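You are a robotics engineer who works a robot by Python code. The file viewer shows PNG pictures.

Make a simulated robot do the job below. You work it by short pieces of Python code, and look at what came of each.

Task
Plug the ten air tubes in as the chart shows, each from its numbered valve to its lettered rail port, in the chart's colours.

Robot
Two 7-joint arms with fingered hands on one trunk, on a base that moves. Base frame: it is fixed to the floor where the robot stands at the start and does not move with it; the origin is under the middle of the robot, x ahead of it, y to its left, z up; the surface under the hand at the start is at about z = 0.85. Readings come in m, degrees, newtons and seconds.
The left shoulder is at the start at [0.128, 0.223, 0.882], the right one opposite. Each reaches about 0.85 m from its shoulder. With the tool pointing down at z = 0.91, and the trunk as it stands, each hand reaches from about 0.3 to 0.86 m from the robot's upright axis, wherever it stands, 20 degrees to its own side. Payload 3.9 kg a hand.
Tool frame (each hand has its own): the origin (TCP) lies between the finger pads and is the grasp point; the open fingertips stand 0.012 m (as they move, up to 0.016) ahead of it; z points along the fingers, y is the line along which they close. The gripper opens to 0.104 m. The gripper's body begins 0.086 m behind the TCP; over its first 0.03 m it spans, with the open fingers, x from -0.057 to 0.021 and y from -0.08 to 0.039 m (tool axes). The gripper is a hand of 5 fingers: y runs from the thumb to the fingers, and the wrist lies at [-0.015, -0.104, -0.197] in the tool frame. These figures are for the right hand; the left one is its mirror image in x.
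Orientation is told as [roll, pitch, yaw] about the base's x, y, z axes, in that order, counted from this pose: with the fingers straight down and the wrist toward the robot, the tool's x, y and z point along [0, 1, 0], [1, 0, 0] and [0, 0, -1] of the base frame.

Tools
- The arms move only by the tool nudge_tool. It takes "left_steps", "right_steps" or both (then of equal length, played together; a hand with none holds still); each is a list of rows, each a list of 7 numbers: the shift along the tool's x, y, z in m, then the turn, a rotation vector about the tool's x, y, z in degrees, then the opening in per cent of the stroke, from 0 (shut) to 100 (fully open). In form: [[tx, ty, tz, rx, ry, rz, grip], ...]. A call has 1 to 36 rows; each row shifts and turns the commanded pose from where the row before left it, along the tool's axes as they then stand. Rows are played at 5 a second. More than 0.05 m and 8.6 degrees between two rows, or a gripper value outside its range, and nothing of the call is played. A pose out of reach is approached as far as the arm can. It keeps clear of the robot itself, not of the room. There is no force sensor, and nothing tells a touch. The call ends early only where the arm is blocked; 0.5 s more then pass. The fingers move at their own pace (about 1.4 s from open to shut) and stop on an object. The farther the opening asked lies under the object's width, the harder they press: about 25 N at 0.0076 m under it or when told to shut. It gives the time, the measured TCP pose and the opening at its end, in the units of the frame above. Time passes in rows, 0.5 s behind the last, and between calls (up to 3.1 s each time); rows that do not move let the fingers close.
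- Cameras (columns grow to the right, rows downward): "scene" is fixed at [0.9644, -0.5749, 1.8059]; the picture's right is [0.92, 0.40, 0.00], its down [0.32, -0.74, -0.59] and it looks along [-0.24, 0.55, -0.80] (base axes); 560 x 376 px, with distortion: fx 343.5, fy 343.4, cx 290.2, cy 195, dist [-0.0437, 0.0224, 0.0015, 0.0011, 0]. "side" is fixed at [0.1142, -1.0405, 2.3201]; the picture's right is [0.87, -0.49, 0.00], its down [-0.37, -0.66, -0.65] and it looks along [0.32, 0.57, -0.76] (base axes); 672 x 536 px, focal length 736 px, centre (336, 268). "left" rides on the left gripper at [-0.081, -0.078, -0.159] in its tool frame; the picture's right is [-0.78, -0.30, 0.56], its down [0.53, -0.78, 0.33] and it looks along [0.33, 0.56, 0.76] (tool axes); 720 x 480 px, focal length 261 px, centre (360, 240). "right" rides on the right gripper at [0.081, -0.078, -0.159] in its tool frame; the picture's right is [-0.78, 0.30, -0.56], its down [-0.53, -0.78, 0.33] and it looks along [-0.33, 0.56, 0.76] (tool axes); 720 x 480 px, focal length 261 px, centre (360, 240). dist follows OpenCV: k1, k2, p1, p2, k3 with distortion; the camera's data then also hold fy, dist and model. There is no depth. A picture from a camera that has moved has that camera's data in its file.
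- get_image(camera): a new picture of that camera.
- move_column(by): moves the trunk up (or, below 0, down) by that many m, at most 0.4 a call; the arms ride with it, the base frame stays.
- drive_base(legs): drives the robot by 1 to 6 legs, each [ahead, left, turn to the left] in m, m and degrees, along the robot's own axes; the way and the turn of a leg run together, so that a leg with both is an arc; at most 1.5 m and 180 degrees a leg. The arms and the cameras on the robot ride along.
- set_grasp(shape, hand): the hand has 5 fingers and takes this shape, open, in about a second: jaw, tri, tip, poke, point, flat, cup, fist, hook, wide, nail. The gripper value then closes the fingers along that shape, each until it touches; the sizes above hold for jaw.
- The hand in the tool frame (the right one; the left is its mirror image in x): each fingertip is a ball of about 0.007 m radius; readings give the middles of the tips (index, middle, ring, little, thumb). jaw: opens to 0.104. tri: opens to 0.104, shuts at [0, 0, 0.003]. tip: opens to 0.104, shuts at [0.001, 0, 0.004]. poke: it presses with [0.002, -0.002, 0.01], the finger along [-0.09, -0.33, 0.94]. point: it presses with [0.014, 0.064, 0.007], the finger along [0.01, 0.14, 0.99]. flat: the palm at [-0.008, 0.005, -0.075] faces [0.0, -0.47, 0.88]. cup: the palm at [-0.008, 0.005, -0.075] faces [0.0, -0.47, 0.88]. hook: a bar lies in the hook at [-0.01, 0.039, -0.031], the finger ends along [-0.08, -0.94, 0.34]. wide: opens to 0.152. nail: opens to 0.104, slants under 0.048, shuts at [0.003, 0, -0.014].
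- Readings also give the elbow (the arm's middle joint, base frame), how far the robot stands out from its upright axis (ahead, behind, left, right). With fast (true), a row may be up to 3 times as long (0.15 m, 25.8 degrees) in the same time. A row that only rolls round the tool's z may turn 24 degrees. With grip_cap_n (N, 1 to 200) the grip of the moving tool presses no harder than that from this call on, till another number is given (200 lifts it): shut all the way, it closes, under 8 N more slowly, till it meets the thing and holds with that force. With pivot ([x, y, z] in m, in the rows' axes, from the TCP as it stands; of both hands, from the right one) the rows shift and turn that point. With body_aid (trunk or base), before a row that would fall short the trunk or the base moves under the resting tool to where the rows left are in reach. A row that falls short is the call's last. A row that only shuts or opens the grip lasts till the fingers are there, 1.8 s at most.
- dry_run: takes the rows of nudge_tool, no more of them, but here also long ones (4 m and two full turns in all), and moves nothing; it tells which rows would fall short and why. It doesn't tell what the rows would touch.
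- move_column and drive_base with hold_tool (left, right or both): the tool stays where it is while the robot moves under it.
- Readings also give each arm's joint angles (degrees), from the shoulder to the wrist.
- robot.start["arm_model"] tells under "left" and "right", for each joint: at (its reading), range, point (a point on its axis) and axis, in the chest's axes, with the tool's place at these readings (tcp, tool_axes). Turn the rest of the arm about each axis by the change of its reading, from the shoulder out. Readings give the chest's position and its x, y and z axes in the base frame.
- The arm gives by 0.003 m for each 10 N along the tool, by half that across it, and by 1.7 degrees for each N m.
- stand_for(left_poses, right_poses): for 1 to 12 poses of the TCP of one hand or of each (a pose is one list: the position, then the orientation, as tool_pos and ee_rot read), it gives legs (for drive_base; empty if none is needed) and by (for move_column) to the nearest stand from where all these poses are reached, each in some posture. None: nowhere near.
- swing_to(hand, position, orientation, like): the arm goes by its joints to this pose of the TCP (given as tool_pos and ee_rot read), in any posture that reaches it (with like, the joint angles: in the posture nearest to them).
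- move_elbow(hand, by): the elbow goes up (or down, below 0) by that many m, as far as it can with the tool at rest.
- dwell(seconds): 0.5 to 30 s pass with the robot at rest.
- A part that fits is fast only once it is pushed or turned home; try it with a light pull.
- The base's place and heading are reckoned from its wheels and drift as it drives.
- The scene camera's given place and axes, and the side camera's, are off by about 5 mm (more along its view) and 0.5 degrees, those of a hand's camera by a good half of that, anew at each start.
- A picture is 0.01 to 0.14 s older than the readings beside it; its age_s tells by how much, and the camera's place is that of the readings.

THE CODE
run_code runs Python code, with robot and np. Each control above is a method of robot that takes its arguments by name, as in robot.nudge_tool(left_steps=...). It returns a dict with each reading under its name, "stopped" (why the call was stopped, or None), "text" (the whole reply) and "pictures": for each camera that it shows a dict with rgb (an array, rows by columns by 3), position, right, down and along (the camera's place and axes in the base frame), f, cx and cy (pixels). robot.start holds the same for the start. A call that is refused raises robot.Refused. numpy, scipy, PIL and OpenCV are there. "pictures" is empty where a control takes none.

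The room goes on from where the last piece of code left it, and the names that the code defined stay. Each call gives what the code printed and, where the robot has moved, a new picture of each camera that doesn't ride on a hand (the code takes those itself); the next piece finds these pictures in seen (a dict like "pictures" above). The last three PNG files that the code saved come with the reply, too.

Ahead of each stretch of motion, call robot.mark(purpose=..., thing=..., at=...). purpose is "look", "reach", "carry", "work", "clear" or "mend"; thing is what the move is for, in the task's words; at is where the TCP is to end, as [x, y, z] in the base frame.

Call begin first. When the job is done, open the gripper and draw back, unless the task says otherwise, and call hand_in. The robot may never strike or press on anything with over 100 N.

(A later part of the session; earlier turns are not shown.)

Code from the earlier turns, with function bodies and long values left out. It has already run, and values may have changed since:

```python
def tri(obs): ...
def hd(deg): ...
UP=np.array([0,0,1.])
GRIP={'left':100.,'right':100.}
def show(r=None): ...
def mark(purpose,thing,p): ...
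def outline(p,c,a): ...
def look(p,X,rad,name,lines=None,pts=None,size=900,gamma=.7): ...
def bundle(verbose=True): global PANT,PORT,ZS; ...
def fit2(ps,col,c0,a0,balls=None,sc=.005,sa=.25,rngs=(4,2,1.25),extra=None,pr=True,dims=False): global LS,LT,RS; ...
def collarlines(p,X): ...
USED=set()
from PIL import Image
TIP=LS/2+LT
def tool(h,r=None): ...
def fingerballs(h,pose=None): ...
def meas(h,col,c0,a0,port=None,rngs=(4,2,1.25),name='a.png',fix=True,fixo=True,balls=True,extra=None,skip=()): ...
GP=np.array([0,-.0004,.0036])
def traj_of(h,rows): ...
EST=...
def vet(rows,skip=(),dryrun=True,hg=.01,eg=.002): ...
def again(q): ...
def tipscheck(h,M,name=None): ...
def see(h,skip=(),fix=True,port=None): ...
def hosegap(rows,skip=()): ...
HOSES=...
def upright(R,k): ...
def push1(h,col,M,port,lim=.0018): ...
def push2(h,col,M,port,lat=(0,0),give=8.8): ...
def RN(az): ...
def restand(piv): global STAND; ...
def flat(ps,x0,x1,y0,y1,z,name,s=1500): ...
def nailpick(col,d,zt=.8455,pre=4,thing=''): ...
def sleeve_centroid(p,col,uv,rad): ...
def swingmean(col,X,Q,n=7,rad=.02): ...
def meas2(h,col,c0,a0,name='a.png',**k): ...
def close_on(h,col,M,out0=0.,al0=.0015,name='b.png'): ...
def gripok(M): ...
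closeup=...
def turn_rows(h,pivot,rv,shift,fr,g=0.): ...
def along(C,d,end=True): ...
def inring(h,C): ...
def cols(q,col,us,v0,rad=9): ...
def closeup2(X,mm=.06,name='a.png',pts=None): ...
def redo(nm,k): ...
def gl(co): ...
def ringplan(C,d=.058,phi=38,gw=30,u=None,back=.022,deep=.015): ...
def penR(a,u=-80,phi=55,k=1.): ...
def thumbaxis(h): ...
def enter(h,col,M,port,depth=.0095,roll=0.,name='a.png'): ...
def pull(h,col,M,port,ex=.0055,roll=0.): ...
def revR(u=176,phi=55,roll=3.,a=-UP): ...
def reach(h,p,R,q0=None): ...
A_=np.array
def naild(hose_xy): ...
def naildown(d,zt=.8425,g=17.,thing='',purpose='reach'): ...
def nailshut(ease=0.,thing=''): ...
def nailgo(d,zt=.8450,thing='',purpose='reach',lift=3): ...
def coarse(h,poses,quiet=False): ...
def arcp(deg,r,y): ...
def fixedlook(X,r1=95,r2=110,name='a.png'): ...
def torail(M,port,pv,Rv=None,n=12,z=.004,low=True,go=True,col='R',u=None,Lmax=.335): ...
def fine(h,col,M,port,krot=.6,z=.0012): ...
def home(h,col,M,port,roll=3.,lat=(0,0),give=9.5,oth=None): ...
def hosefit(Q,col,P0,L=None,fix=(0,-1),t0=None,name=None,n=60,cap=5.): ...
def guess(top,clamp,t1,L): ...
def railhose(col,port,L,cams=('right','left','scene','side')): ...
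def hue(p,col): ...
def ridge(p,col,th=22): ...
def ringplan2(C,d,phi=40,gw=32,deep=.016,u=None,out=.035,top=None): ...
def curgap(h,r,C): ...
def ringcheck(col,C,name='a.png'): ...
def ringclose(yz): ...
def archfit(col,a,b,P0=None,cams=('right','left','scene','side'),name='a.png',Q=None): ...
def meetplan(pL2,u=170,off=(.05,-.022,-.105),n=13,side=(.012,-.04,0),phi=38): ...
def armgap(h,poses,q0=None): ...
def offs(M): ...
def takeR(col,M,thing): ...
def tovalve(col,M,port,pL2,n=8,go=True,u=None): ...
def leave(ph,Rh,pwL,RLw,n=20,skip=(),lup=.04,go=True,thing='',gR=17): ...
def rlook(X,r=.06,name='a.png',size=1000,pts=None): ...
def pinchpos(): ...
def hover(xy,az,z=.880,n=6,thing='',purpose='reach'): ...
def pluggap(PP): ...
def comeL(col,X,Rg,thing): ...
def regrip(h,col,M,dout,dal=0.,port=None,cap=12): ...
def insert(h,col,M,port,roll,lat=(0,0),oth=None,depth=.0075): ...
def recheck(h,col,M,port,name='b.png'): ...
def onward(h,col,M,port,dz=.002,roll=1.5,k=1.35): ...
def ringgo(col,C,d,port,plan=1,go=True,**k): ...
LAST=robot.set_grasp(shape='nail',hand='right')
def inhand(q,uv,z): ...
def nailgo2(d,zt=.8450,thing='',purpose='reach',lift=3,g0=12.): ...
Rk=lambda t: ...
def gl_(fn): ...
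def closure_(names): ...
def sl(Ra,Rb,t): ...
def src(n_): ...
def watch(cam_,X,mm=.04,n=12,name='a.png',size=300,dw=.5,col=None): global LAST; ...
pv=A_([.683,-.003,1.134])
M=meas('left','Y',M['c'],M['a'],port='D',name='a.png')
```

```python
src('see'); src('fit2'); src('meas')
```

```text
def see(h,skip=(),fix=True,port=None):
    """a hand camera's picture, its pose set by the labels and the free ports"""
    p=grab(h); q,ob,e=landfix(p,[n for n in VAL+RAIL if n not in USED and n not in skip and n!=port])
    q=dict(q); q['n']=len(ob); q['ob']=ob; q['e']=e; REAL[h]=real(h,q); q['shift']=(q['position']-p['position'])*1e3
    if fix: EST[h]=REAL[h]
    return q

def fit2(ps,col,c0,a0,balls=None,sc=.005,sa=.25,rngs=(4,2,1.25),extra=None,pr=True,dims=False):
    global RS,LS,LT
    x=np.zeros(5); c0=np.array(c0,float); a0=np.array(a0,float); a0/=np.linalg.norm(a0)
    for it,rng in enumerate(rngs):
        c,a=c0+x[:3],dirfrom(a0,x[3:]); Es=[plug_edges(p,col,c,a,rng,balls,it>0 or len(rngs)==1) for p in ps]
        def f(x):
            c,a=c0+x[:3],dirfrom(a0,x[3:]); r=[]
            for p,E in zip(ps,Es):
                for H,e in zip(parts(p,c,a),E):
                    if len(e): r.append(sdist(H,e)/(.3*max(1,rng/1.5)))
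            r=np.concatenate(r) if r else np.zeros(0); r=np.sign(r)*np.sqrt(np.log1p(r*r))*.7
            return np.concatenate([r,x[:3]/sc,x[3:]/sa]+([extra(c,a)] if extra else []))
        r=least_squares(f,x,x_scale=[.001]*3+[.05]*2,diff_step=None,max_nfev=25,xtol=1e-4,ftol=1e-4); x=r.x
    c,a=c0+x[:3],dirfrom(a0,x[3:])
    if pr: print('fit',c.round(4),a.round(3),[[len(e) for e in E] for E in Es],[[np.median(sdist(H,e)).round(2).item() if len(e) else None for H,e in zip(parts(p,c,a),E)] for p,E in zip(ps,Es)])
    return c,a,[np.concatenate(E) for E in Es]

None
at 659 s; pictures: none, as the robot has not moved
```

```python
def avg(q,n=8):
    q=dict(q); q['rgb']=np.mean([again(q)['rgb'].astype(float) for i in range(n)],0).round().astype(np.uint8); q.pop('_f',None); return q
Qa=[avg(see('left',fix=True,port='D')),avg(see('right',fix=False,port='D'))]
cands=[]
for a0 in ([0,0,-1],[-.06,0,-1],[-.13,.03,-1]):
    c_,a_,Es=fit2(Qa,'Y',A_([.5365,.0813,.9316]),A_(a0,float),fingerballs('left'),rngs=(2,1.25,1.)); cands.append((c_,a_)); print('  tip',((c_+a_*TIP-PORT['D'])*1e3).round(1))
qR=Qa[1]; rad=16
ims=[look(qR,cands[0][0],rad,None,size=640,gamma=.6).resize((640,640))]+[look(qR,cands[0][0],rad,None,size=640,gamma=.6,lines=outline(qR,c_,a_)+collarlines(qR,PORT['D'])+outline(qR,PORT['C']+UP*.0125,-UP)).resize((640,640)) for c_,a_ in (cands[0],cands[2])]
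ims+=[look(Qa[0],cands[0][0]-UP*.006,34,None,size=640,gamma=.6).resize((640,640))]+[look(Qa[0],cands[0][0]-UP*.006,34,None,size=640,gamma=.6,lines=outline(Qa[0],c_,a_)).resize((640,640)) for c_,a_ in (cands[0],cands[2])]
W_=Image.new('RGB',(1920,1280)); [W_.paste(i,(640*(j%3),640*(j//3))) for j,i in enumerate(ims)]; W_.save('a.png')
```

```text
fit [0.5357 0.0818 0.9319] [-0.098  0.019 -0.995] [[58, 56, 0], [16, 0, 8]] [[0.06, 0.09, None], [0.1, None, -0.09]]
  tip [-3.8  0.2  4.4]
fit [0.5366 0.0811 0.9316] [-0.121  0.041 -0.992] [[61, 57, 0], [17, 0, 8]] [[0.01, 0.08, None], [-0.1, None, 0.04]]
  tip [-3.6  0.1  4.2]
fit [0.5363 0.0814 0.9317] [-0.132  0.044 -0.99 ] [[57, 57, 0], [16, 0, 8]] [[0.1, 0.07, None], [-0.1, None, 0.16]]
  tip [-4.1  0.4  4.3]
at 659 s; pictures: a.png
```

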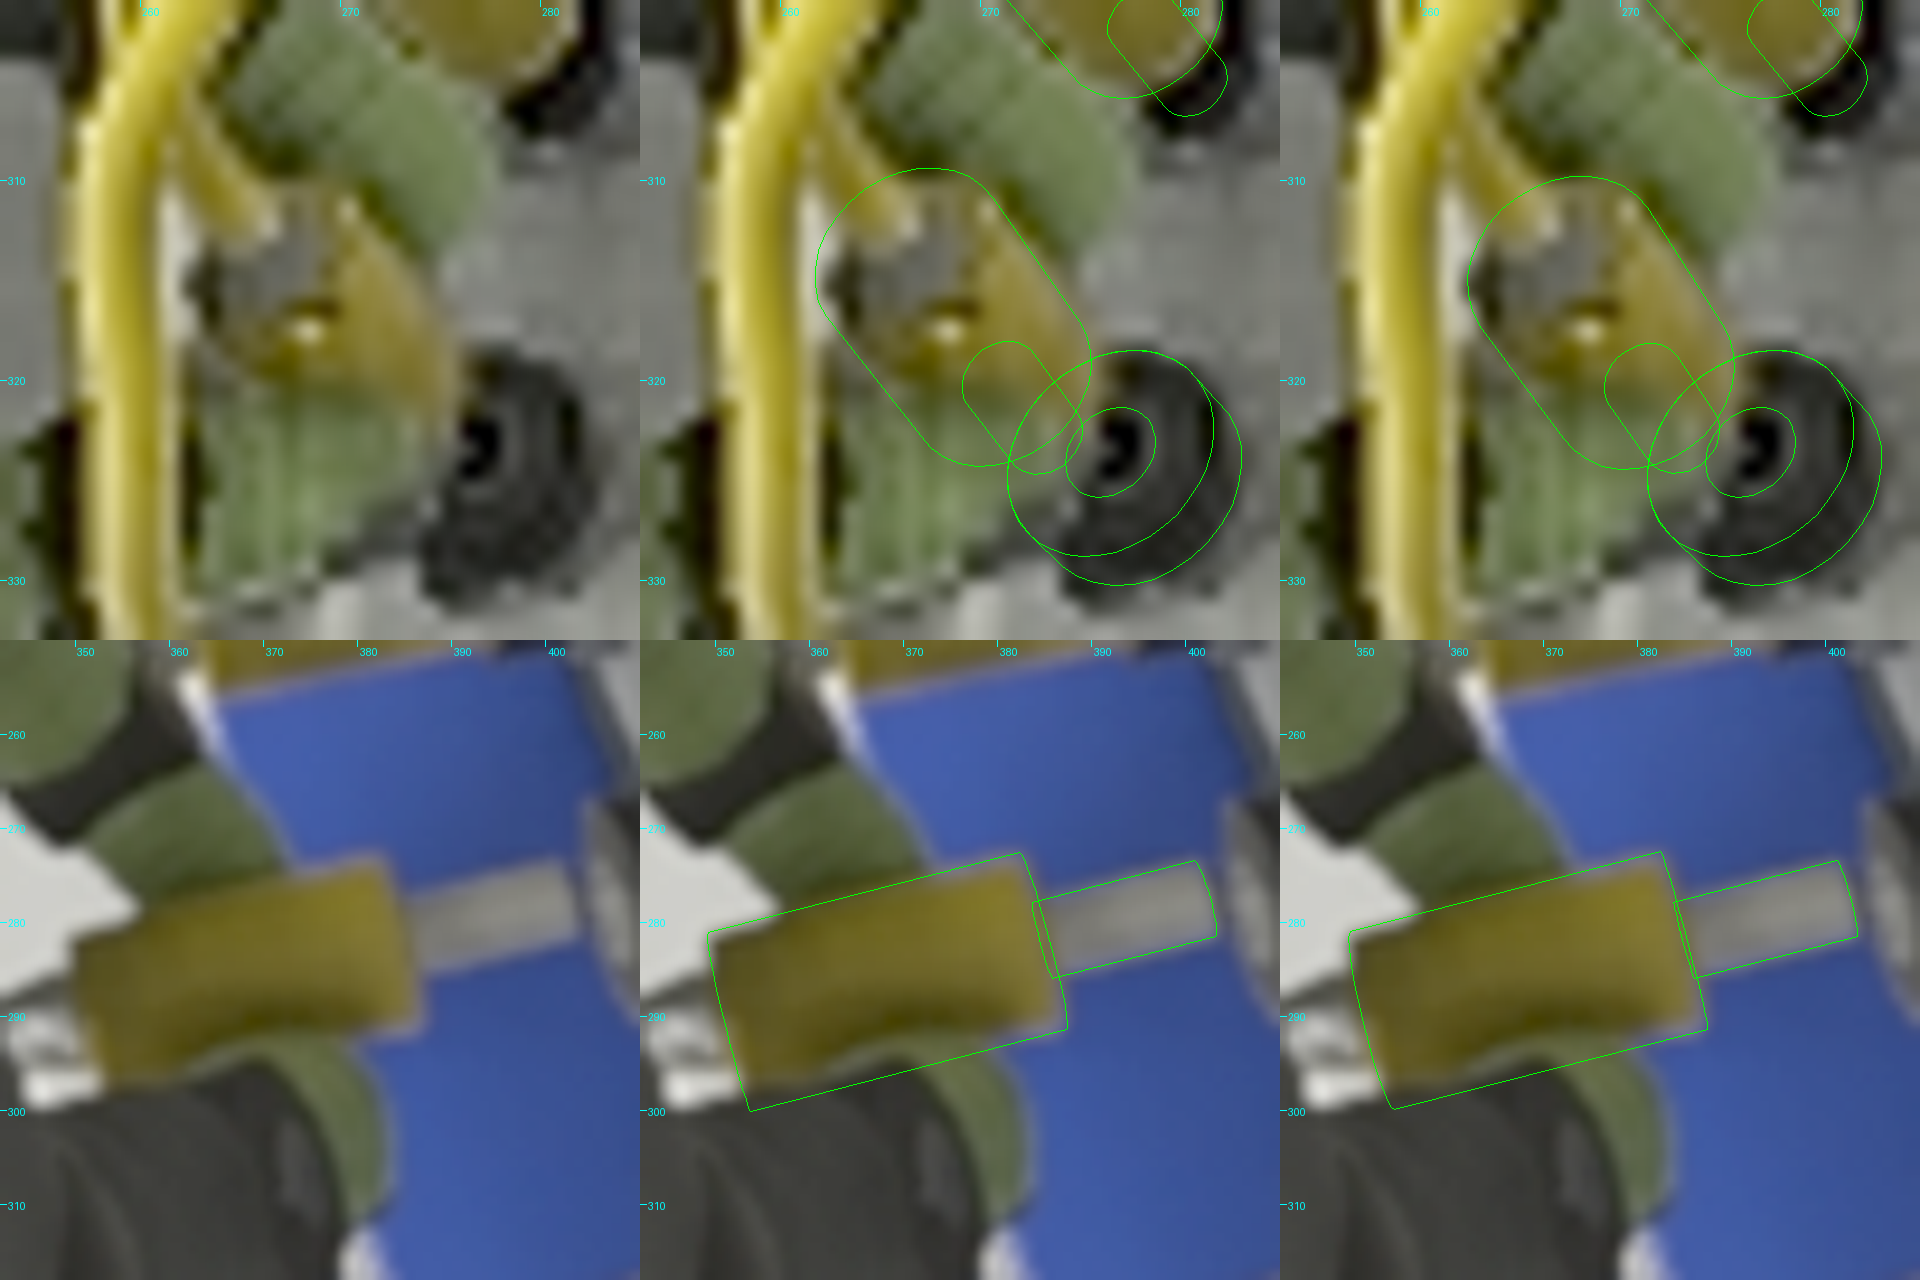

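```python
M['c']=A_([.5366,.0814,.9317]); a_=A_([-.10,.025,-.995]); M['a']=a_/np.linalg.norm(a_); M['H']=inhand('left',M['c'],M['a'],M['pose'])
mark('carry','yellow tube to port D',PORT['D']+UP*.028); M=fine('left','Y',M,'D',krot=.6,z=.0012)
```

```text
left in hand: c [-1.9  1.   1.9] a [-0.878 -0.094  0.47 ] phi 61.8 | outward -2.3 along 0.7
fit [0.5375 0.0816 0.9281] [-0.044  0.065 -0.997] [[60, 55, 0], [19, 0, 10]] [[0.0, 0.25, None], [-0.12, None, 0.06]]
left in hand: c [-2.1  1.7  2.3] a [-0.878 -0.143  0.457] phi 62.5 | outward -2.1 along 0.9
tip - port [-0.7  1.2  0.6] tilt 4.5 cams [(5, [0.1, -0.7, 1.6]), (10, [-0.1, -0.4, 2.4])] open 0.0076
at 660 s; pictures: scene, side, a.png
```

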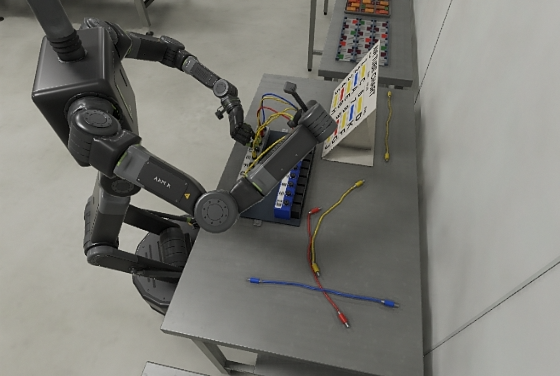

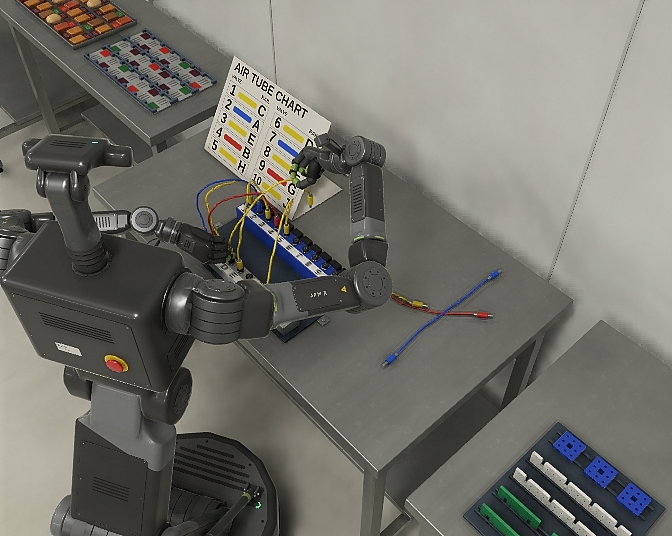

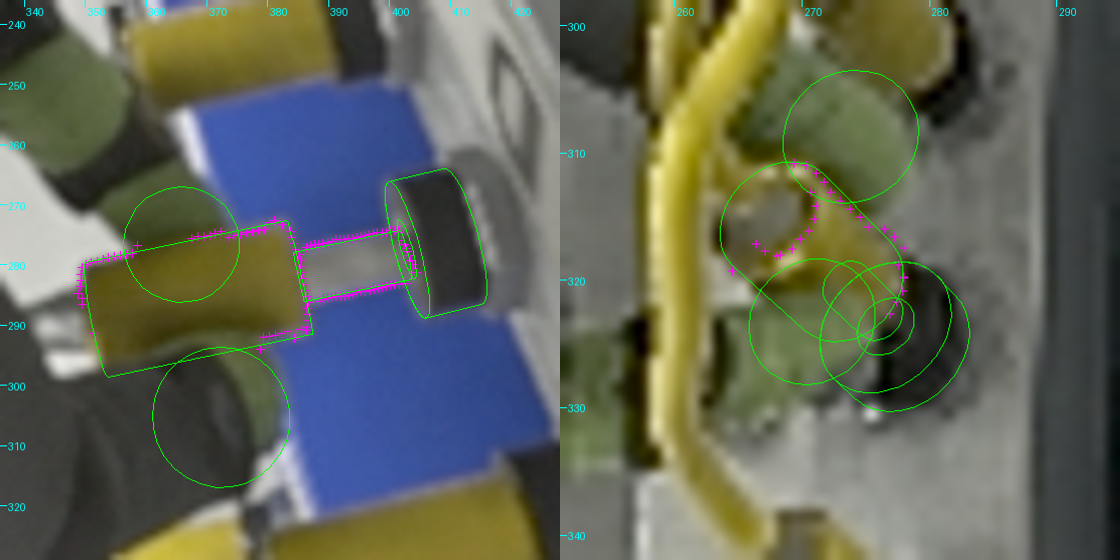

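```python
M=insert('left','Y',M,'D',6,lat=(-.001,.0013),oth=(-.002,.001,-.004))
```

```text
fit [0.5386 0.0807 0.9238] [-0.122  0.084 -0.989] [[59, 29, 0], [16, 0, 8]] [[-0.0, 0.09, None], [0.01, None, -0.02]]
left in hand: c [-1.   2.4  1.4] a [-0.911 -0.166  0.377] phi 67.5 | outward -2.4 along -0.4
tip - port [-1.6  0.8 -3.5] tilt 8.5 cams [(5, [-1.4, -1.4, 1.4]), (10, [-0.2, 0.3, 0.7])] open 0.0069
give [0.7 0.4 2.3] turn [-0.13 -0.37 -0.09]
push 16.4
hands gap 0.215
fit [0.5373 0.081  0.9149] [-0.078  0.004 -0.997] [[63, 0, 0], [16, 0, 9]] [[0.04, None, None], [0.08, None, -0.09]]
left in hand: c [1.  3.3 0.6] a [-0.889 -0.185  0.419] phi 64.8 | outward -2.3 along -2.9
tip - port [ -1.8  -0.9 -12.7] tilt 4.5 cams [(1, [-0.1, -0.7, 0.3]), (10, [0.0, -1.0, 1.0])] open 0.006
give [ 0.3 -0.2  7.2] turn [-0.36 -0.74 -0.09]
[[-0.0012, 0.0109, 0.004], [0.003, -0.0099, 0.0024]]
at 664 s; pictures: scene, side, b.png
```

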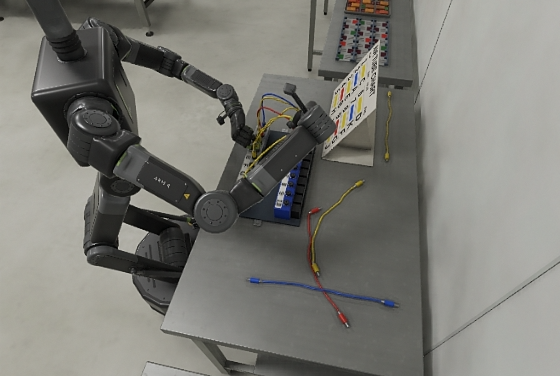

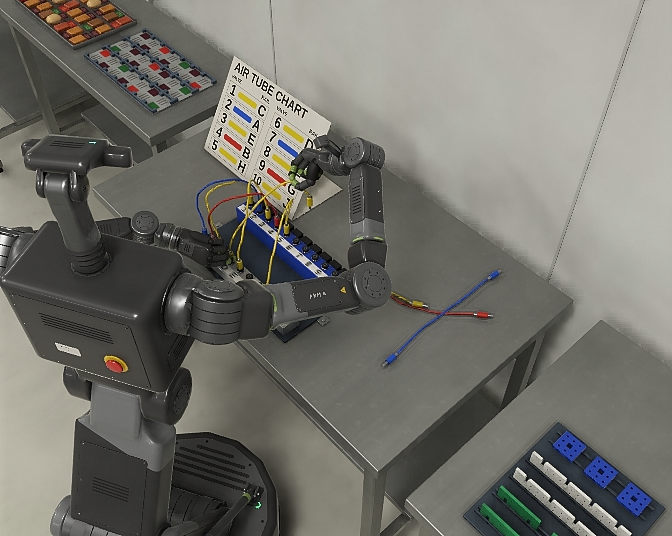

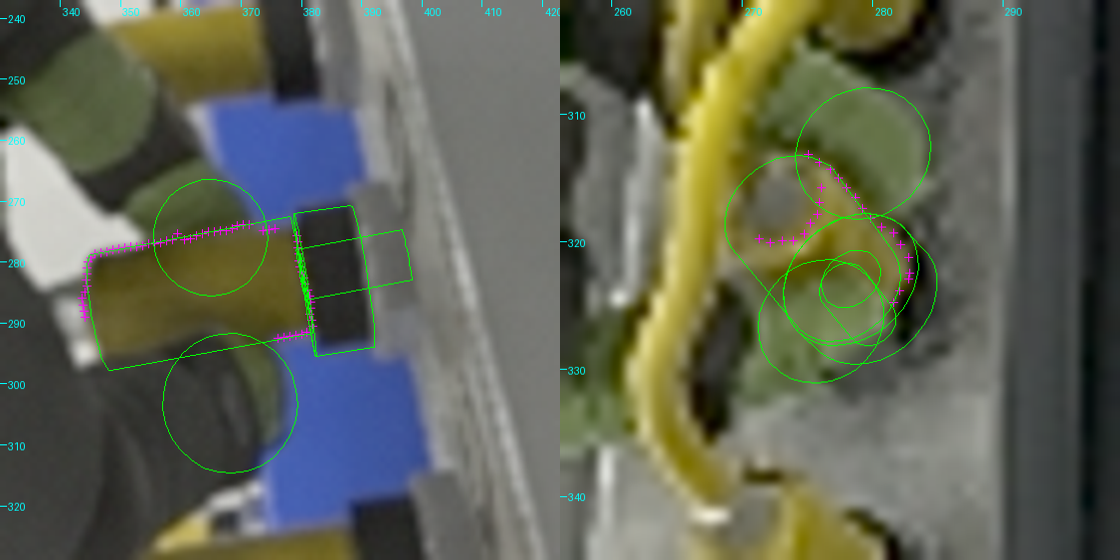

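```python
M=pull('left','Y',M,'D',roll=-6); closeup(M,'D')
```

```text
fit [0.5372 0.0824 0.9143] [-0.037 -0.026 -0.999] [[64, 0, 0], [15, 0, 9]] [[-0.01, None, None], [-0.19, None, 0.06]]
left in hand: c [-3.   2.   0.8] a [-0.875 -0.054  0.482] phi 61.1 | outward -3.9 along 1.2
tip - port [ -0.9  -0.3 -13.3] tilt 2.6 cams [(4, [0.0, -1.3, 0.9]), (10, [0.5, -0.2, 2.3])] open 0.0061
give [ 1.8  0.2 -2. ] turn [ 0.11  0.12 -0.04]
at 666 s; pictures: scene, side, c.png, b.png
```

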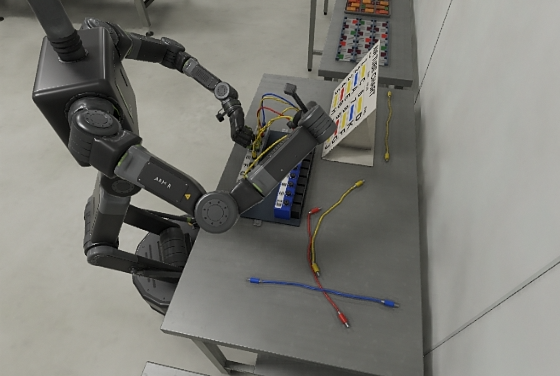

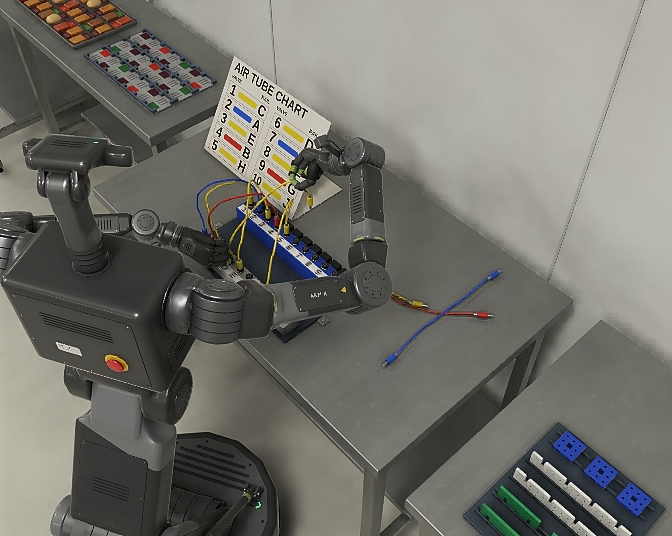

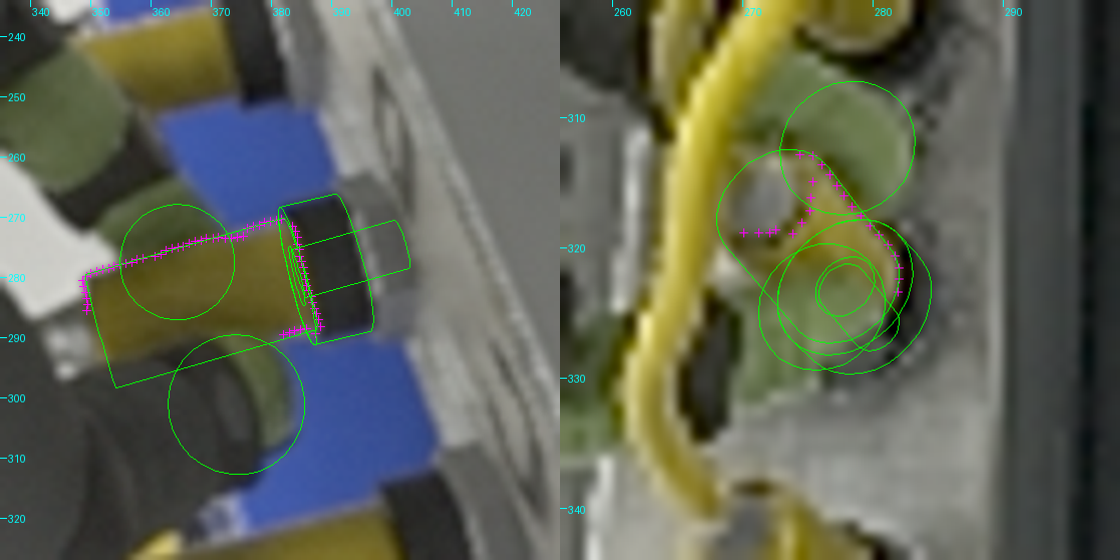

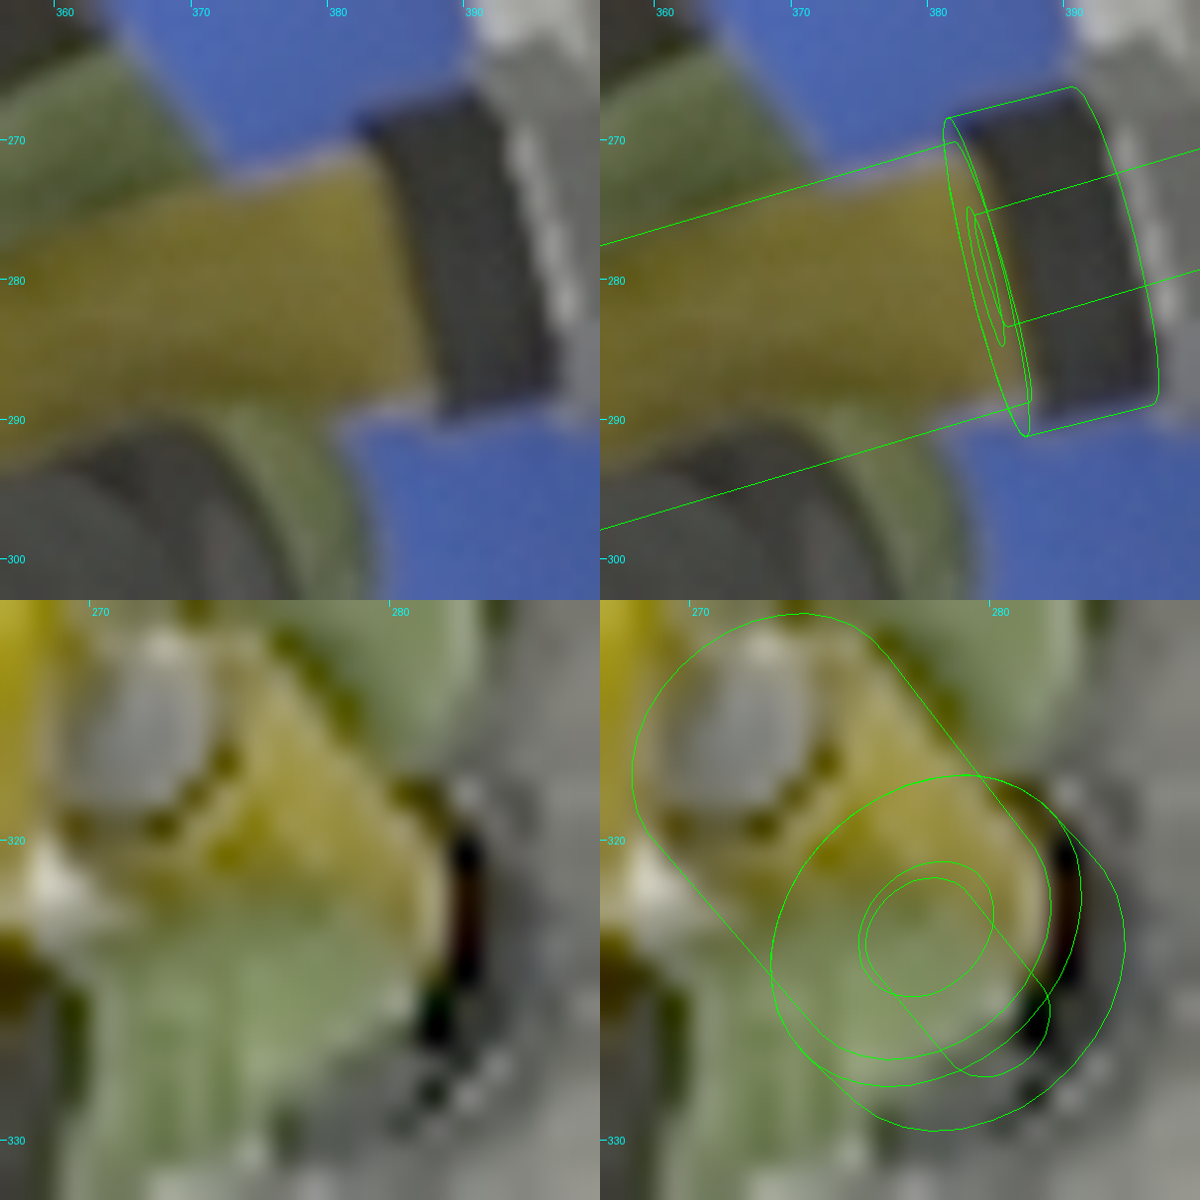

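```python
USED.add('D'); C=railhose('Y','D',.292,cams=('right','scene','side')); print(C[::4].round(3))
ringgo('Y',C,.072,'D',plan=2,go=False)
```

```text
length 0.283 seen [59, 58, 59]
[[0.537 0.082 0.934]
 [0.539 0.082 0.953]
 [0.545 0.081 0.972]
 [0.553 0.078 0.989]
 [0.561 0.073 1.005]
 [0.57  0.065 1.021]
 [0.578 0.056 1.036]
 [0.586 0.048 1.051]
 [0.594 0.04  1.066]
 [0.603 0.034 1.083]
 [0.612 0.028 1.099]
 [0.624 0.023 1.114]
 [0.637 0.017 1.125]
 [0.653 0.01  1.131]
 [0.67  0.003 1.134]]
ring at [0.623 0.023 1.113] tangent [ 0.64 -0.28  0.71] az -24
14 rows; hands gap 0.041 at 13 env {'left': (-0.0, 0)}
  left margin 26.0 joint 4 jump 13.0 min|q6| 23.0 err 0.0001 end [82, 13, -77, 77, 116, -60, -103] row max 0.041 4.5
  hoses {'left': (0.009, 0, '1')}
[0.013, 0.021, 0.018, 0.026, 0.044, 0.06, 0.073, 0.081, 0.076, 0.055, 0.03, 0.015, 0.015, 0.009]
at 666 s; pictures: scene, side, a.png
```

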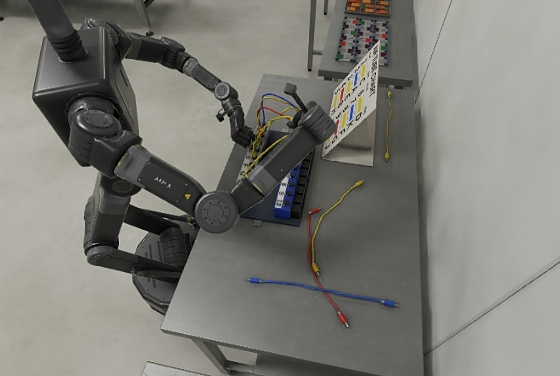

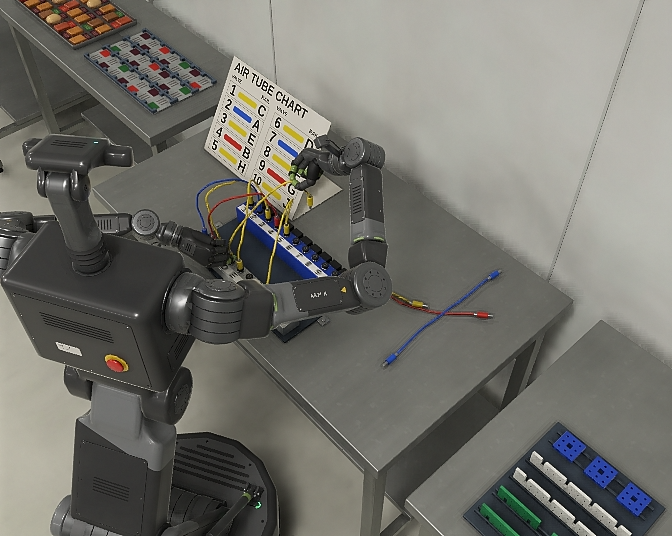

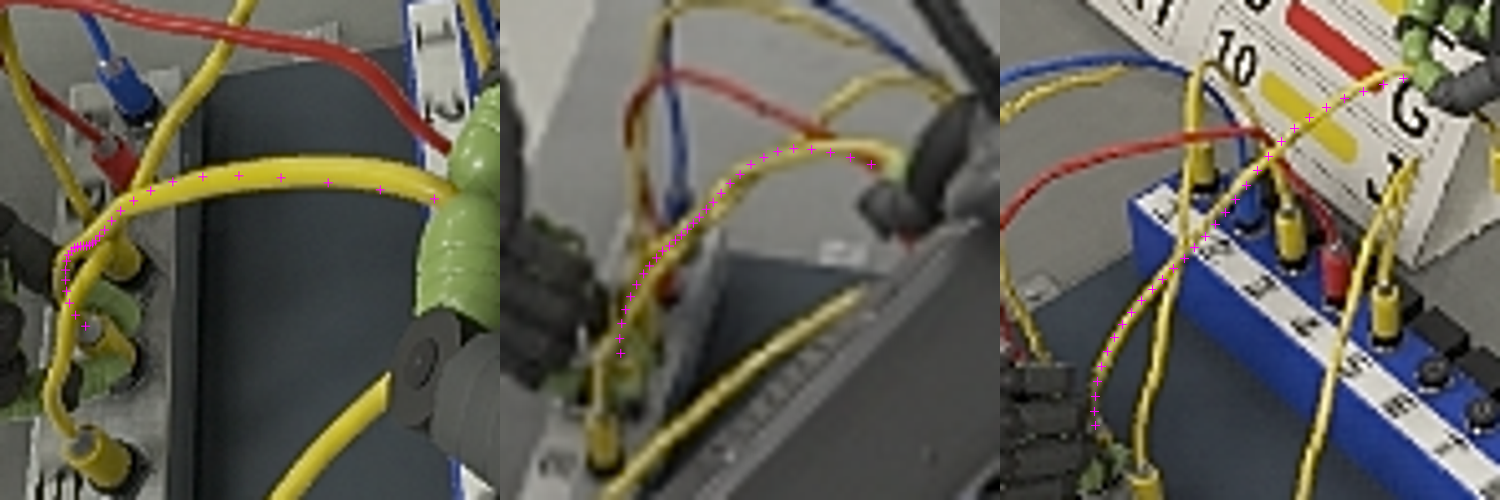

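```python
yz=ringgo('Y',C,.070,'D',plan=2)
```

```text
ring at [0.624 0.022 1.114] tangent [ 0.66 -0.29  0.7 ] az -24
14 rows; hands gap 0.04 at 13 env {'left': (-0.0, 0)}
  left margin 26.0 joint 4 jump 13.0 min|q6| 23.0 err 0.0001 end [82, 13, -77, 76, 116, -60, -103] row max 0.041 4.5
  hoses {'left': (0.009, 0, '1')}
[0.013, 0.021, 0.018, 0.026, 0.045, 0.06, 0.074, 0.082, 0.077, 0.055, 0.03, 0.015, 0.015, 0.009]
hose at y,z [-4.2 -5.6] shift -4 7 err 0.7
at 670 s; pictures: scene, side, b.png
```

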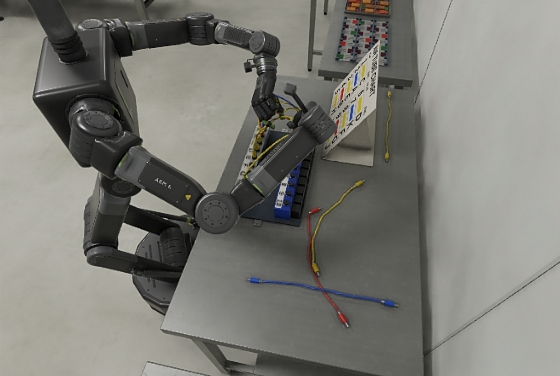

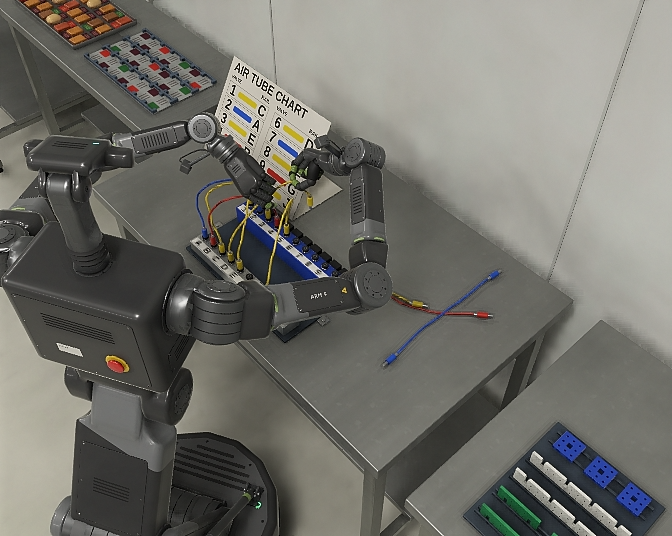

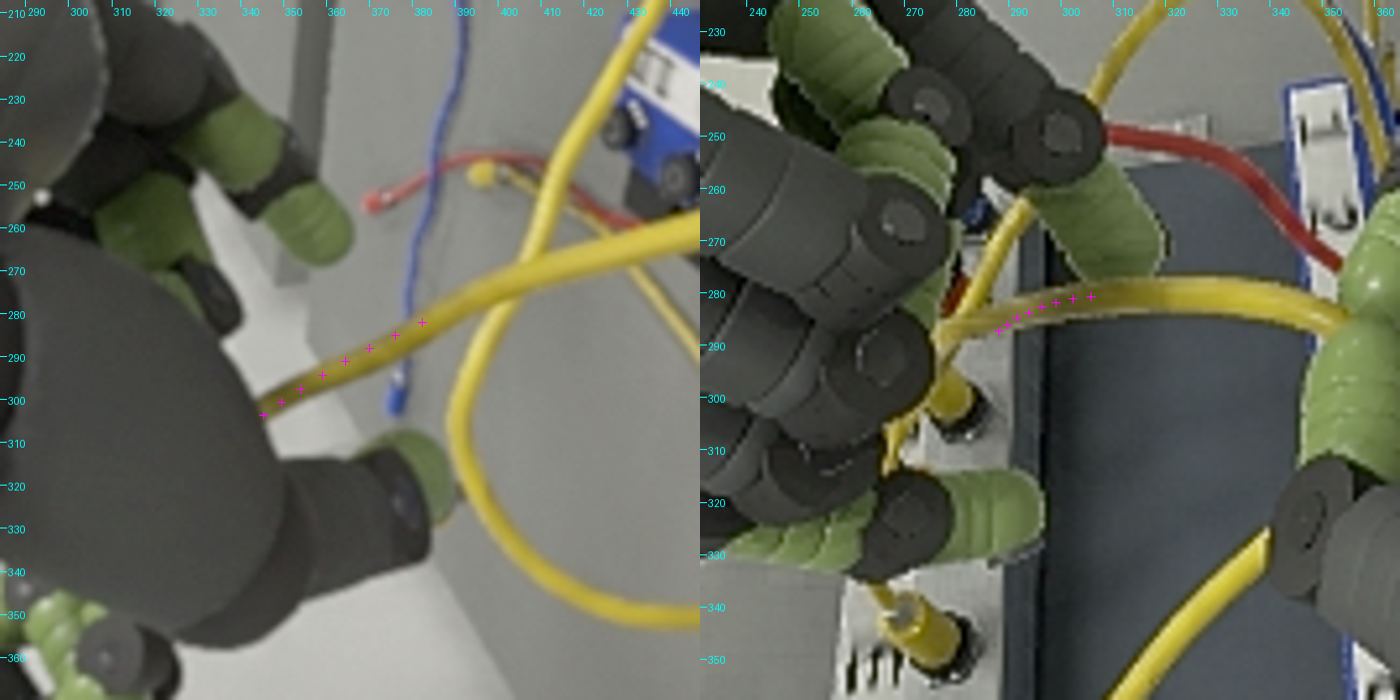

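```python
Q=ringclose(yz)
```

```text
0.0002 [[-0.0022, 0.0052, 0.004], [-0.0002, -0.0051, 0.0032]]
at 672 s; pictures: scene, side, a.png
```

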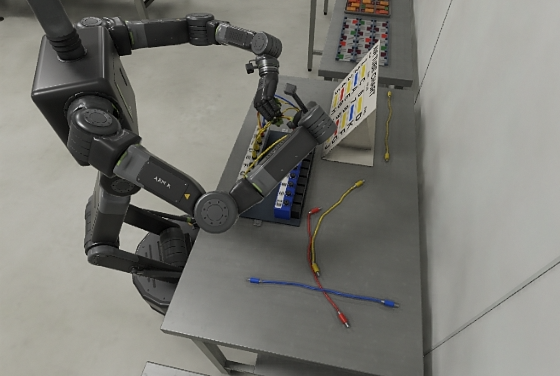

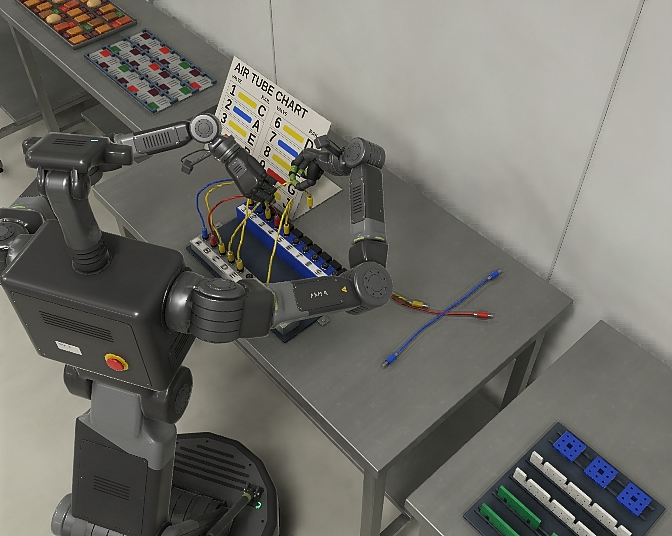

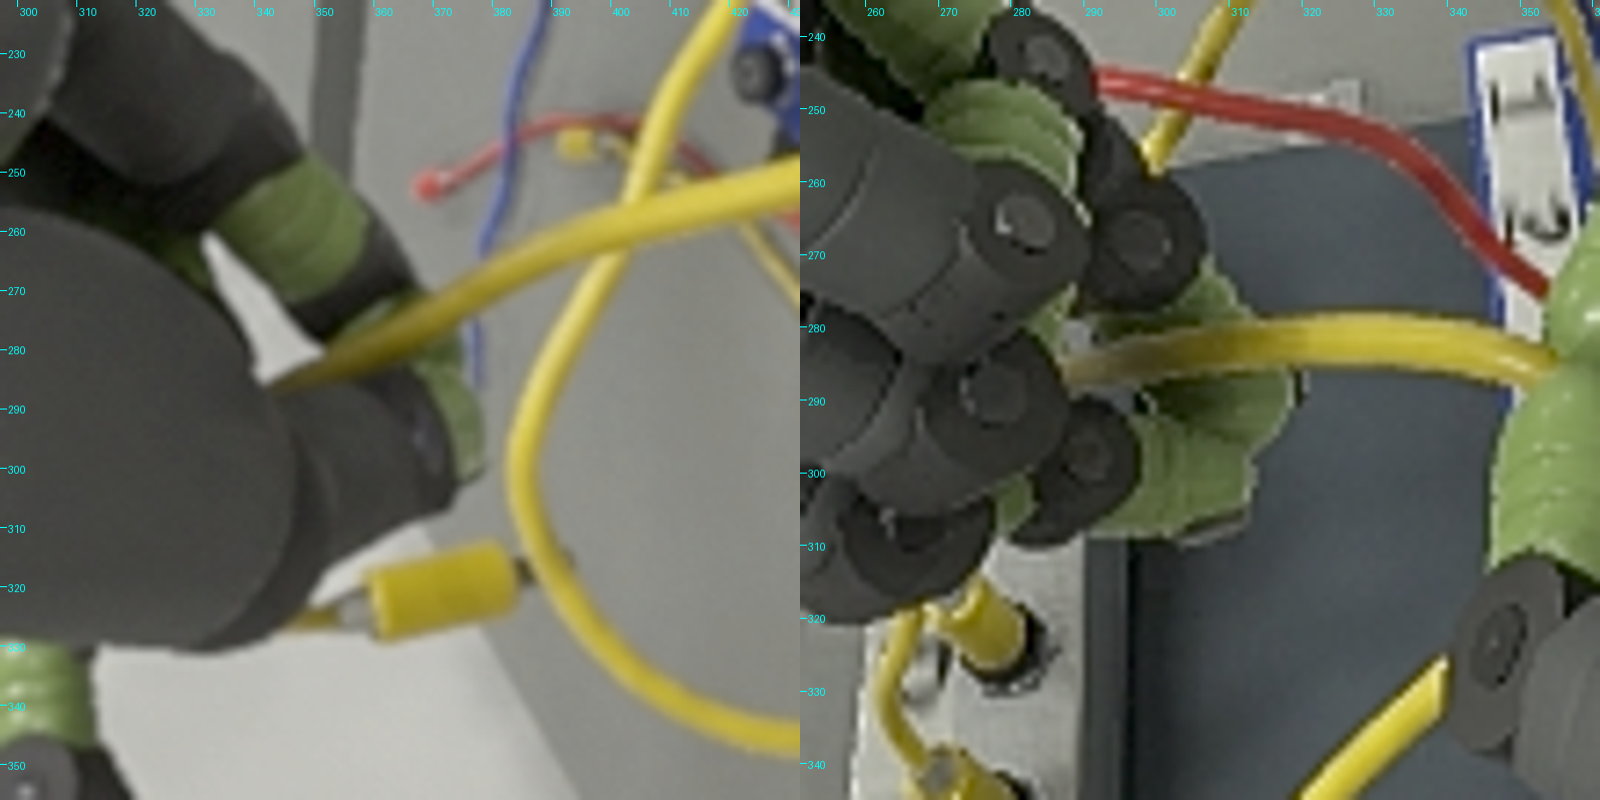

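```python
mark('clear','yellow tube, hose handed to the left hand',tool('right')[0])
LAST=robot.set_grasp(shape='tip',hand='right'); GRIP['right']=100; EST['right']=None
show()
Q=closeup2(tool('left')[0]+A_([.04,-.01,-.06]),mm=.13); Qf=fixedlook(A_([.67,0,1.02]),r1=45,r2=55,name='b.png')
```

```text
left: p [0.636  0.0198 1.0991] open 0.0002 q [80.1, 12.6, -75.7, 76.2, 114.9, -60.6, -103.6] elbow [0.308 0.304 1.217]
right: p [ 0.6832 -0.0007  1.1283] open 0.0932 q [58.9, 41.8, -36.0, 79.8, 102.4, -81.0, 5.8] elbow [ 0.574 -0.358  1.154]
t 673.2 stopped None chest z 1.2668
at 675 s; pictures: scene, side, a.png, b.png
```

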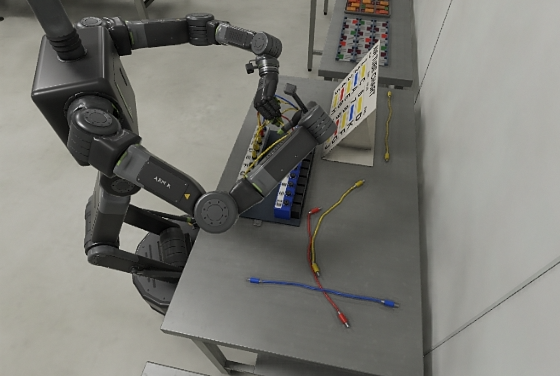

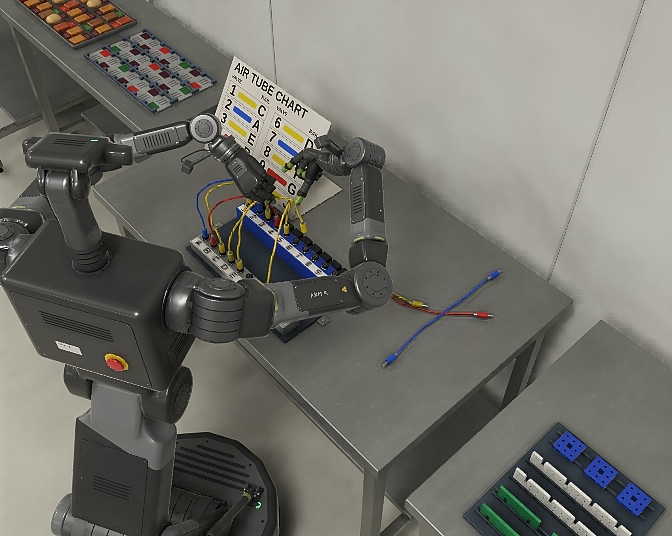

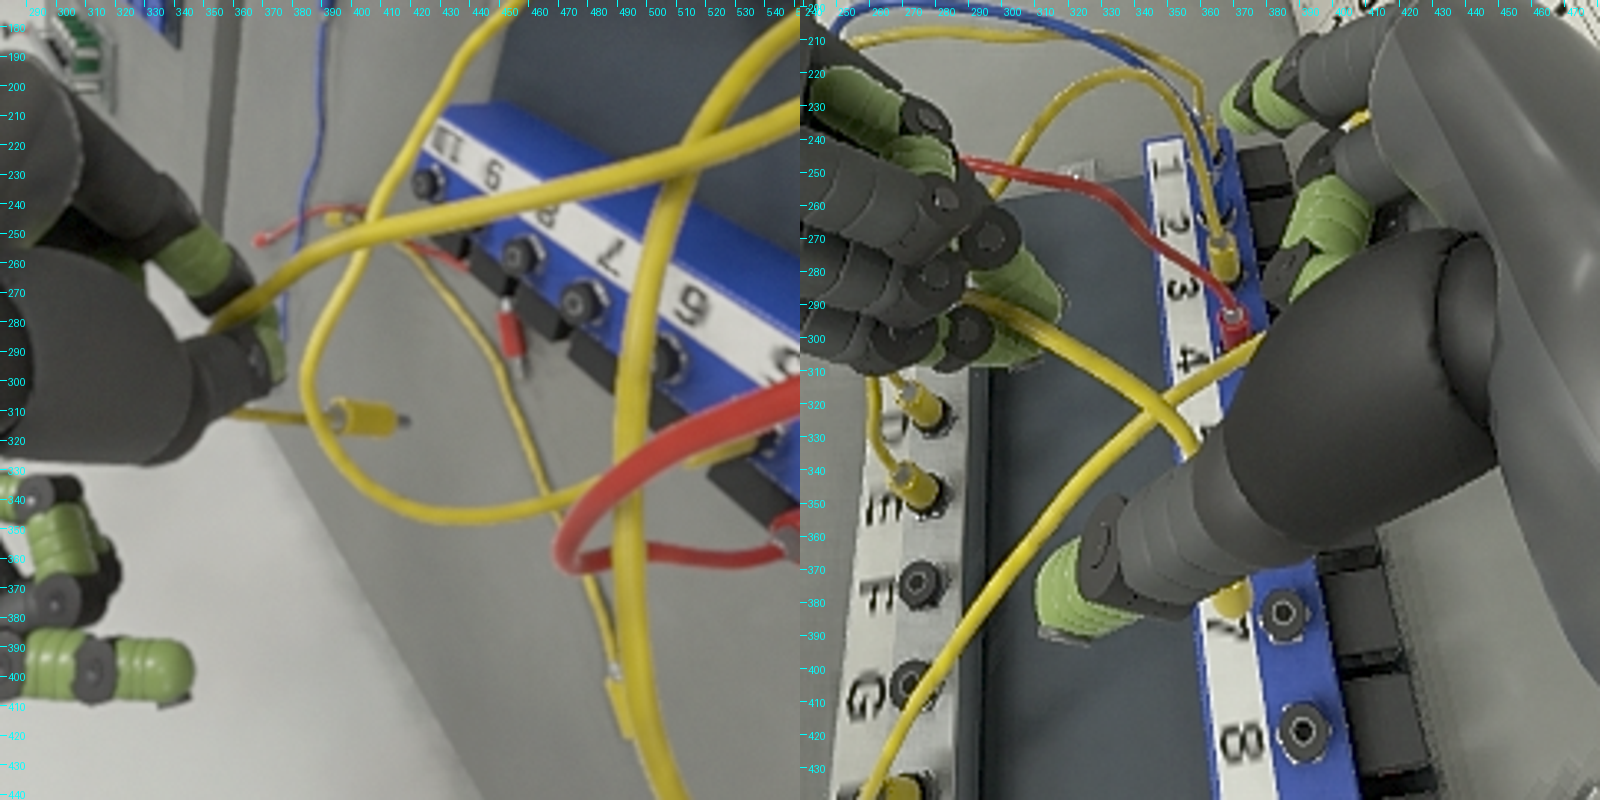

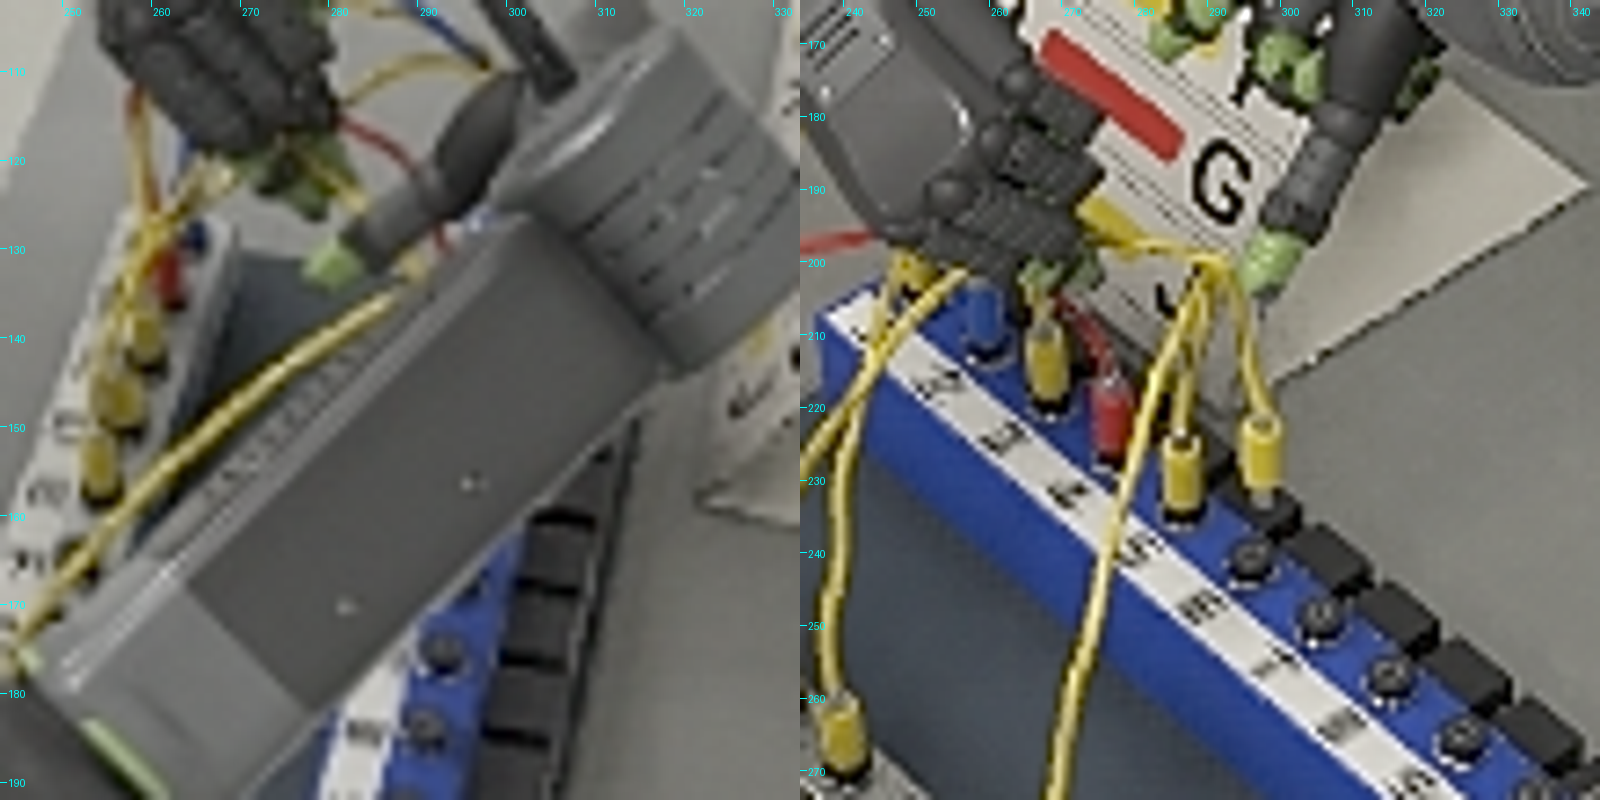

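```python
X,res=tri([(Q[0],A_([403,312.])),(Qf[1],A_([297.5,226.]))]); print(X,res,X-tool('left')[0])
X2,res=tri([(Q[0],A_([403,312.])),(Q[1],A_([369,376.]))]); print(X2,res)
pL=tool('left')[0]; pL2=pL+A_([.012,.006,-.016]); off=(X-pL)
rows,XP,pw=meetplan(pL2,u=156,off=off+A_([0,0,.002]),phi=40,side=(.015,-.05,.01))
print(vet(rows),hosegap(rows),XP,pw)
Tj=traj_of('right',rows['right']); leg=A_([pL+(X-pL)*t_+UP*.035*np.sin(np.pi*t_)+hd(-24)*.02*np.sin(np.pi*t_) for t_ in np.linspace(0,1,15)]); print(curgap('right',rows['right'],leg))
```

```text
[ 0.7029 -0.0141  1.0312] [  3.4168  -4.831    5.1773 -13.1032] [ 0.0653 -0.0354 -0.0689]
[ 0.6932 -0.0302  1.0287] [ -0.7008 -22.0776  13.4953 -13.8649]
13 rows; hands gap 0.049 at 0 env {'left': (0.122, 8), 'right': (0.127, 12)}
  left margin 33.0 joint 2 jump 1.0 min|q6| 61.0 err 0.0001 end [79, 10, -76, 70, 116, -62, -108] row max 0.004 0.1
  right margin 34.0 joint 4 jump 12.0 min|q6| 36.0 err 0.0001 end [25, 62, -28, 110, 61, -36, 73] row max 0.016 7.0
  hoses {'left': (0.016, 8, '5'), 'right': (0.056, 11, '5')}
True 0.016 [ 0.7149 -0.0081  1.0172] [ 0.7237 -0.0553  1.0508]
[0.043, 0.041, 0.036, 0.038, 0.043, 0.046, 0.047, 0.045, 0.041, 0.038, 0.036, 0.035, 0.035]
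at 679 s; pictures: scene, side
```

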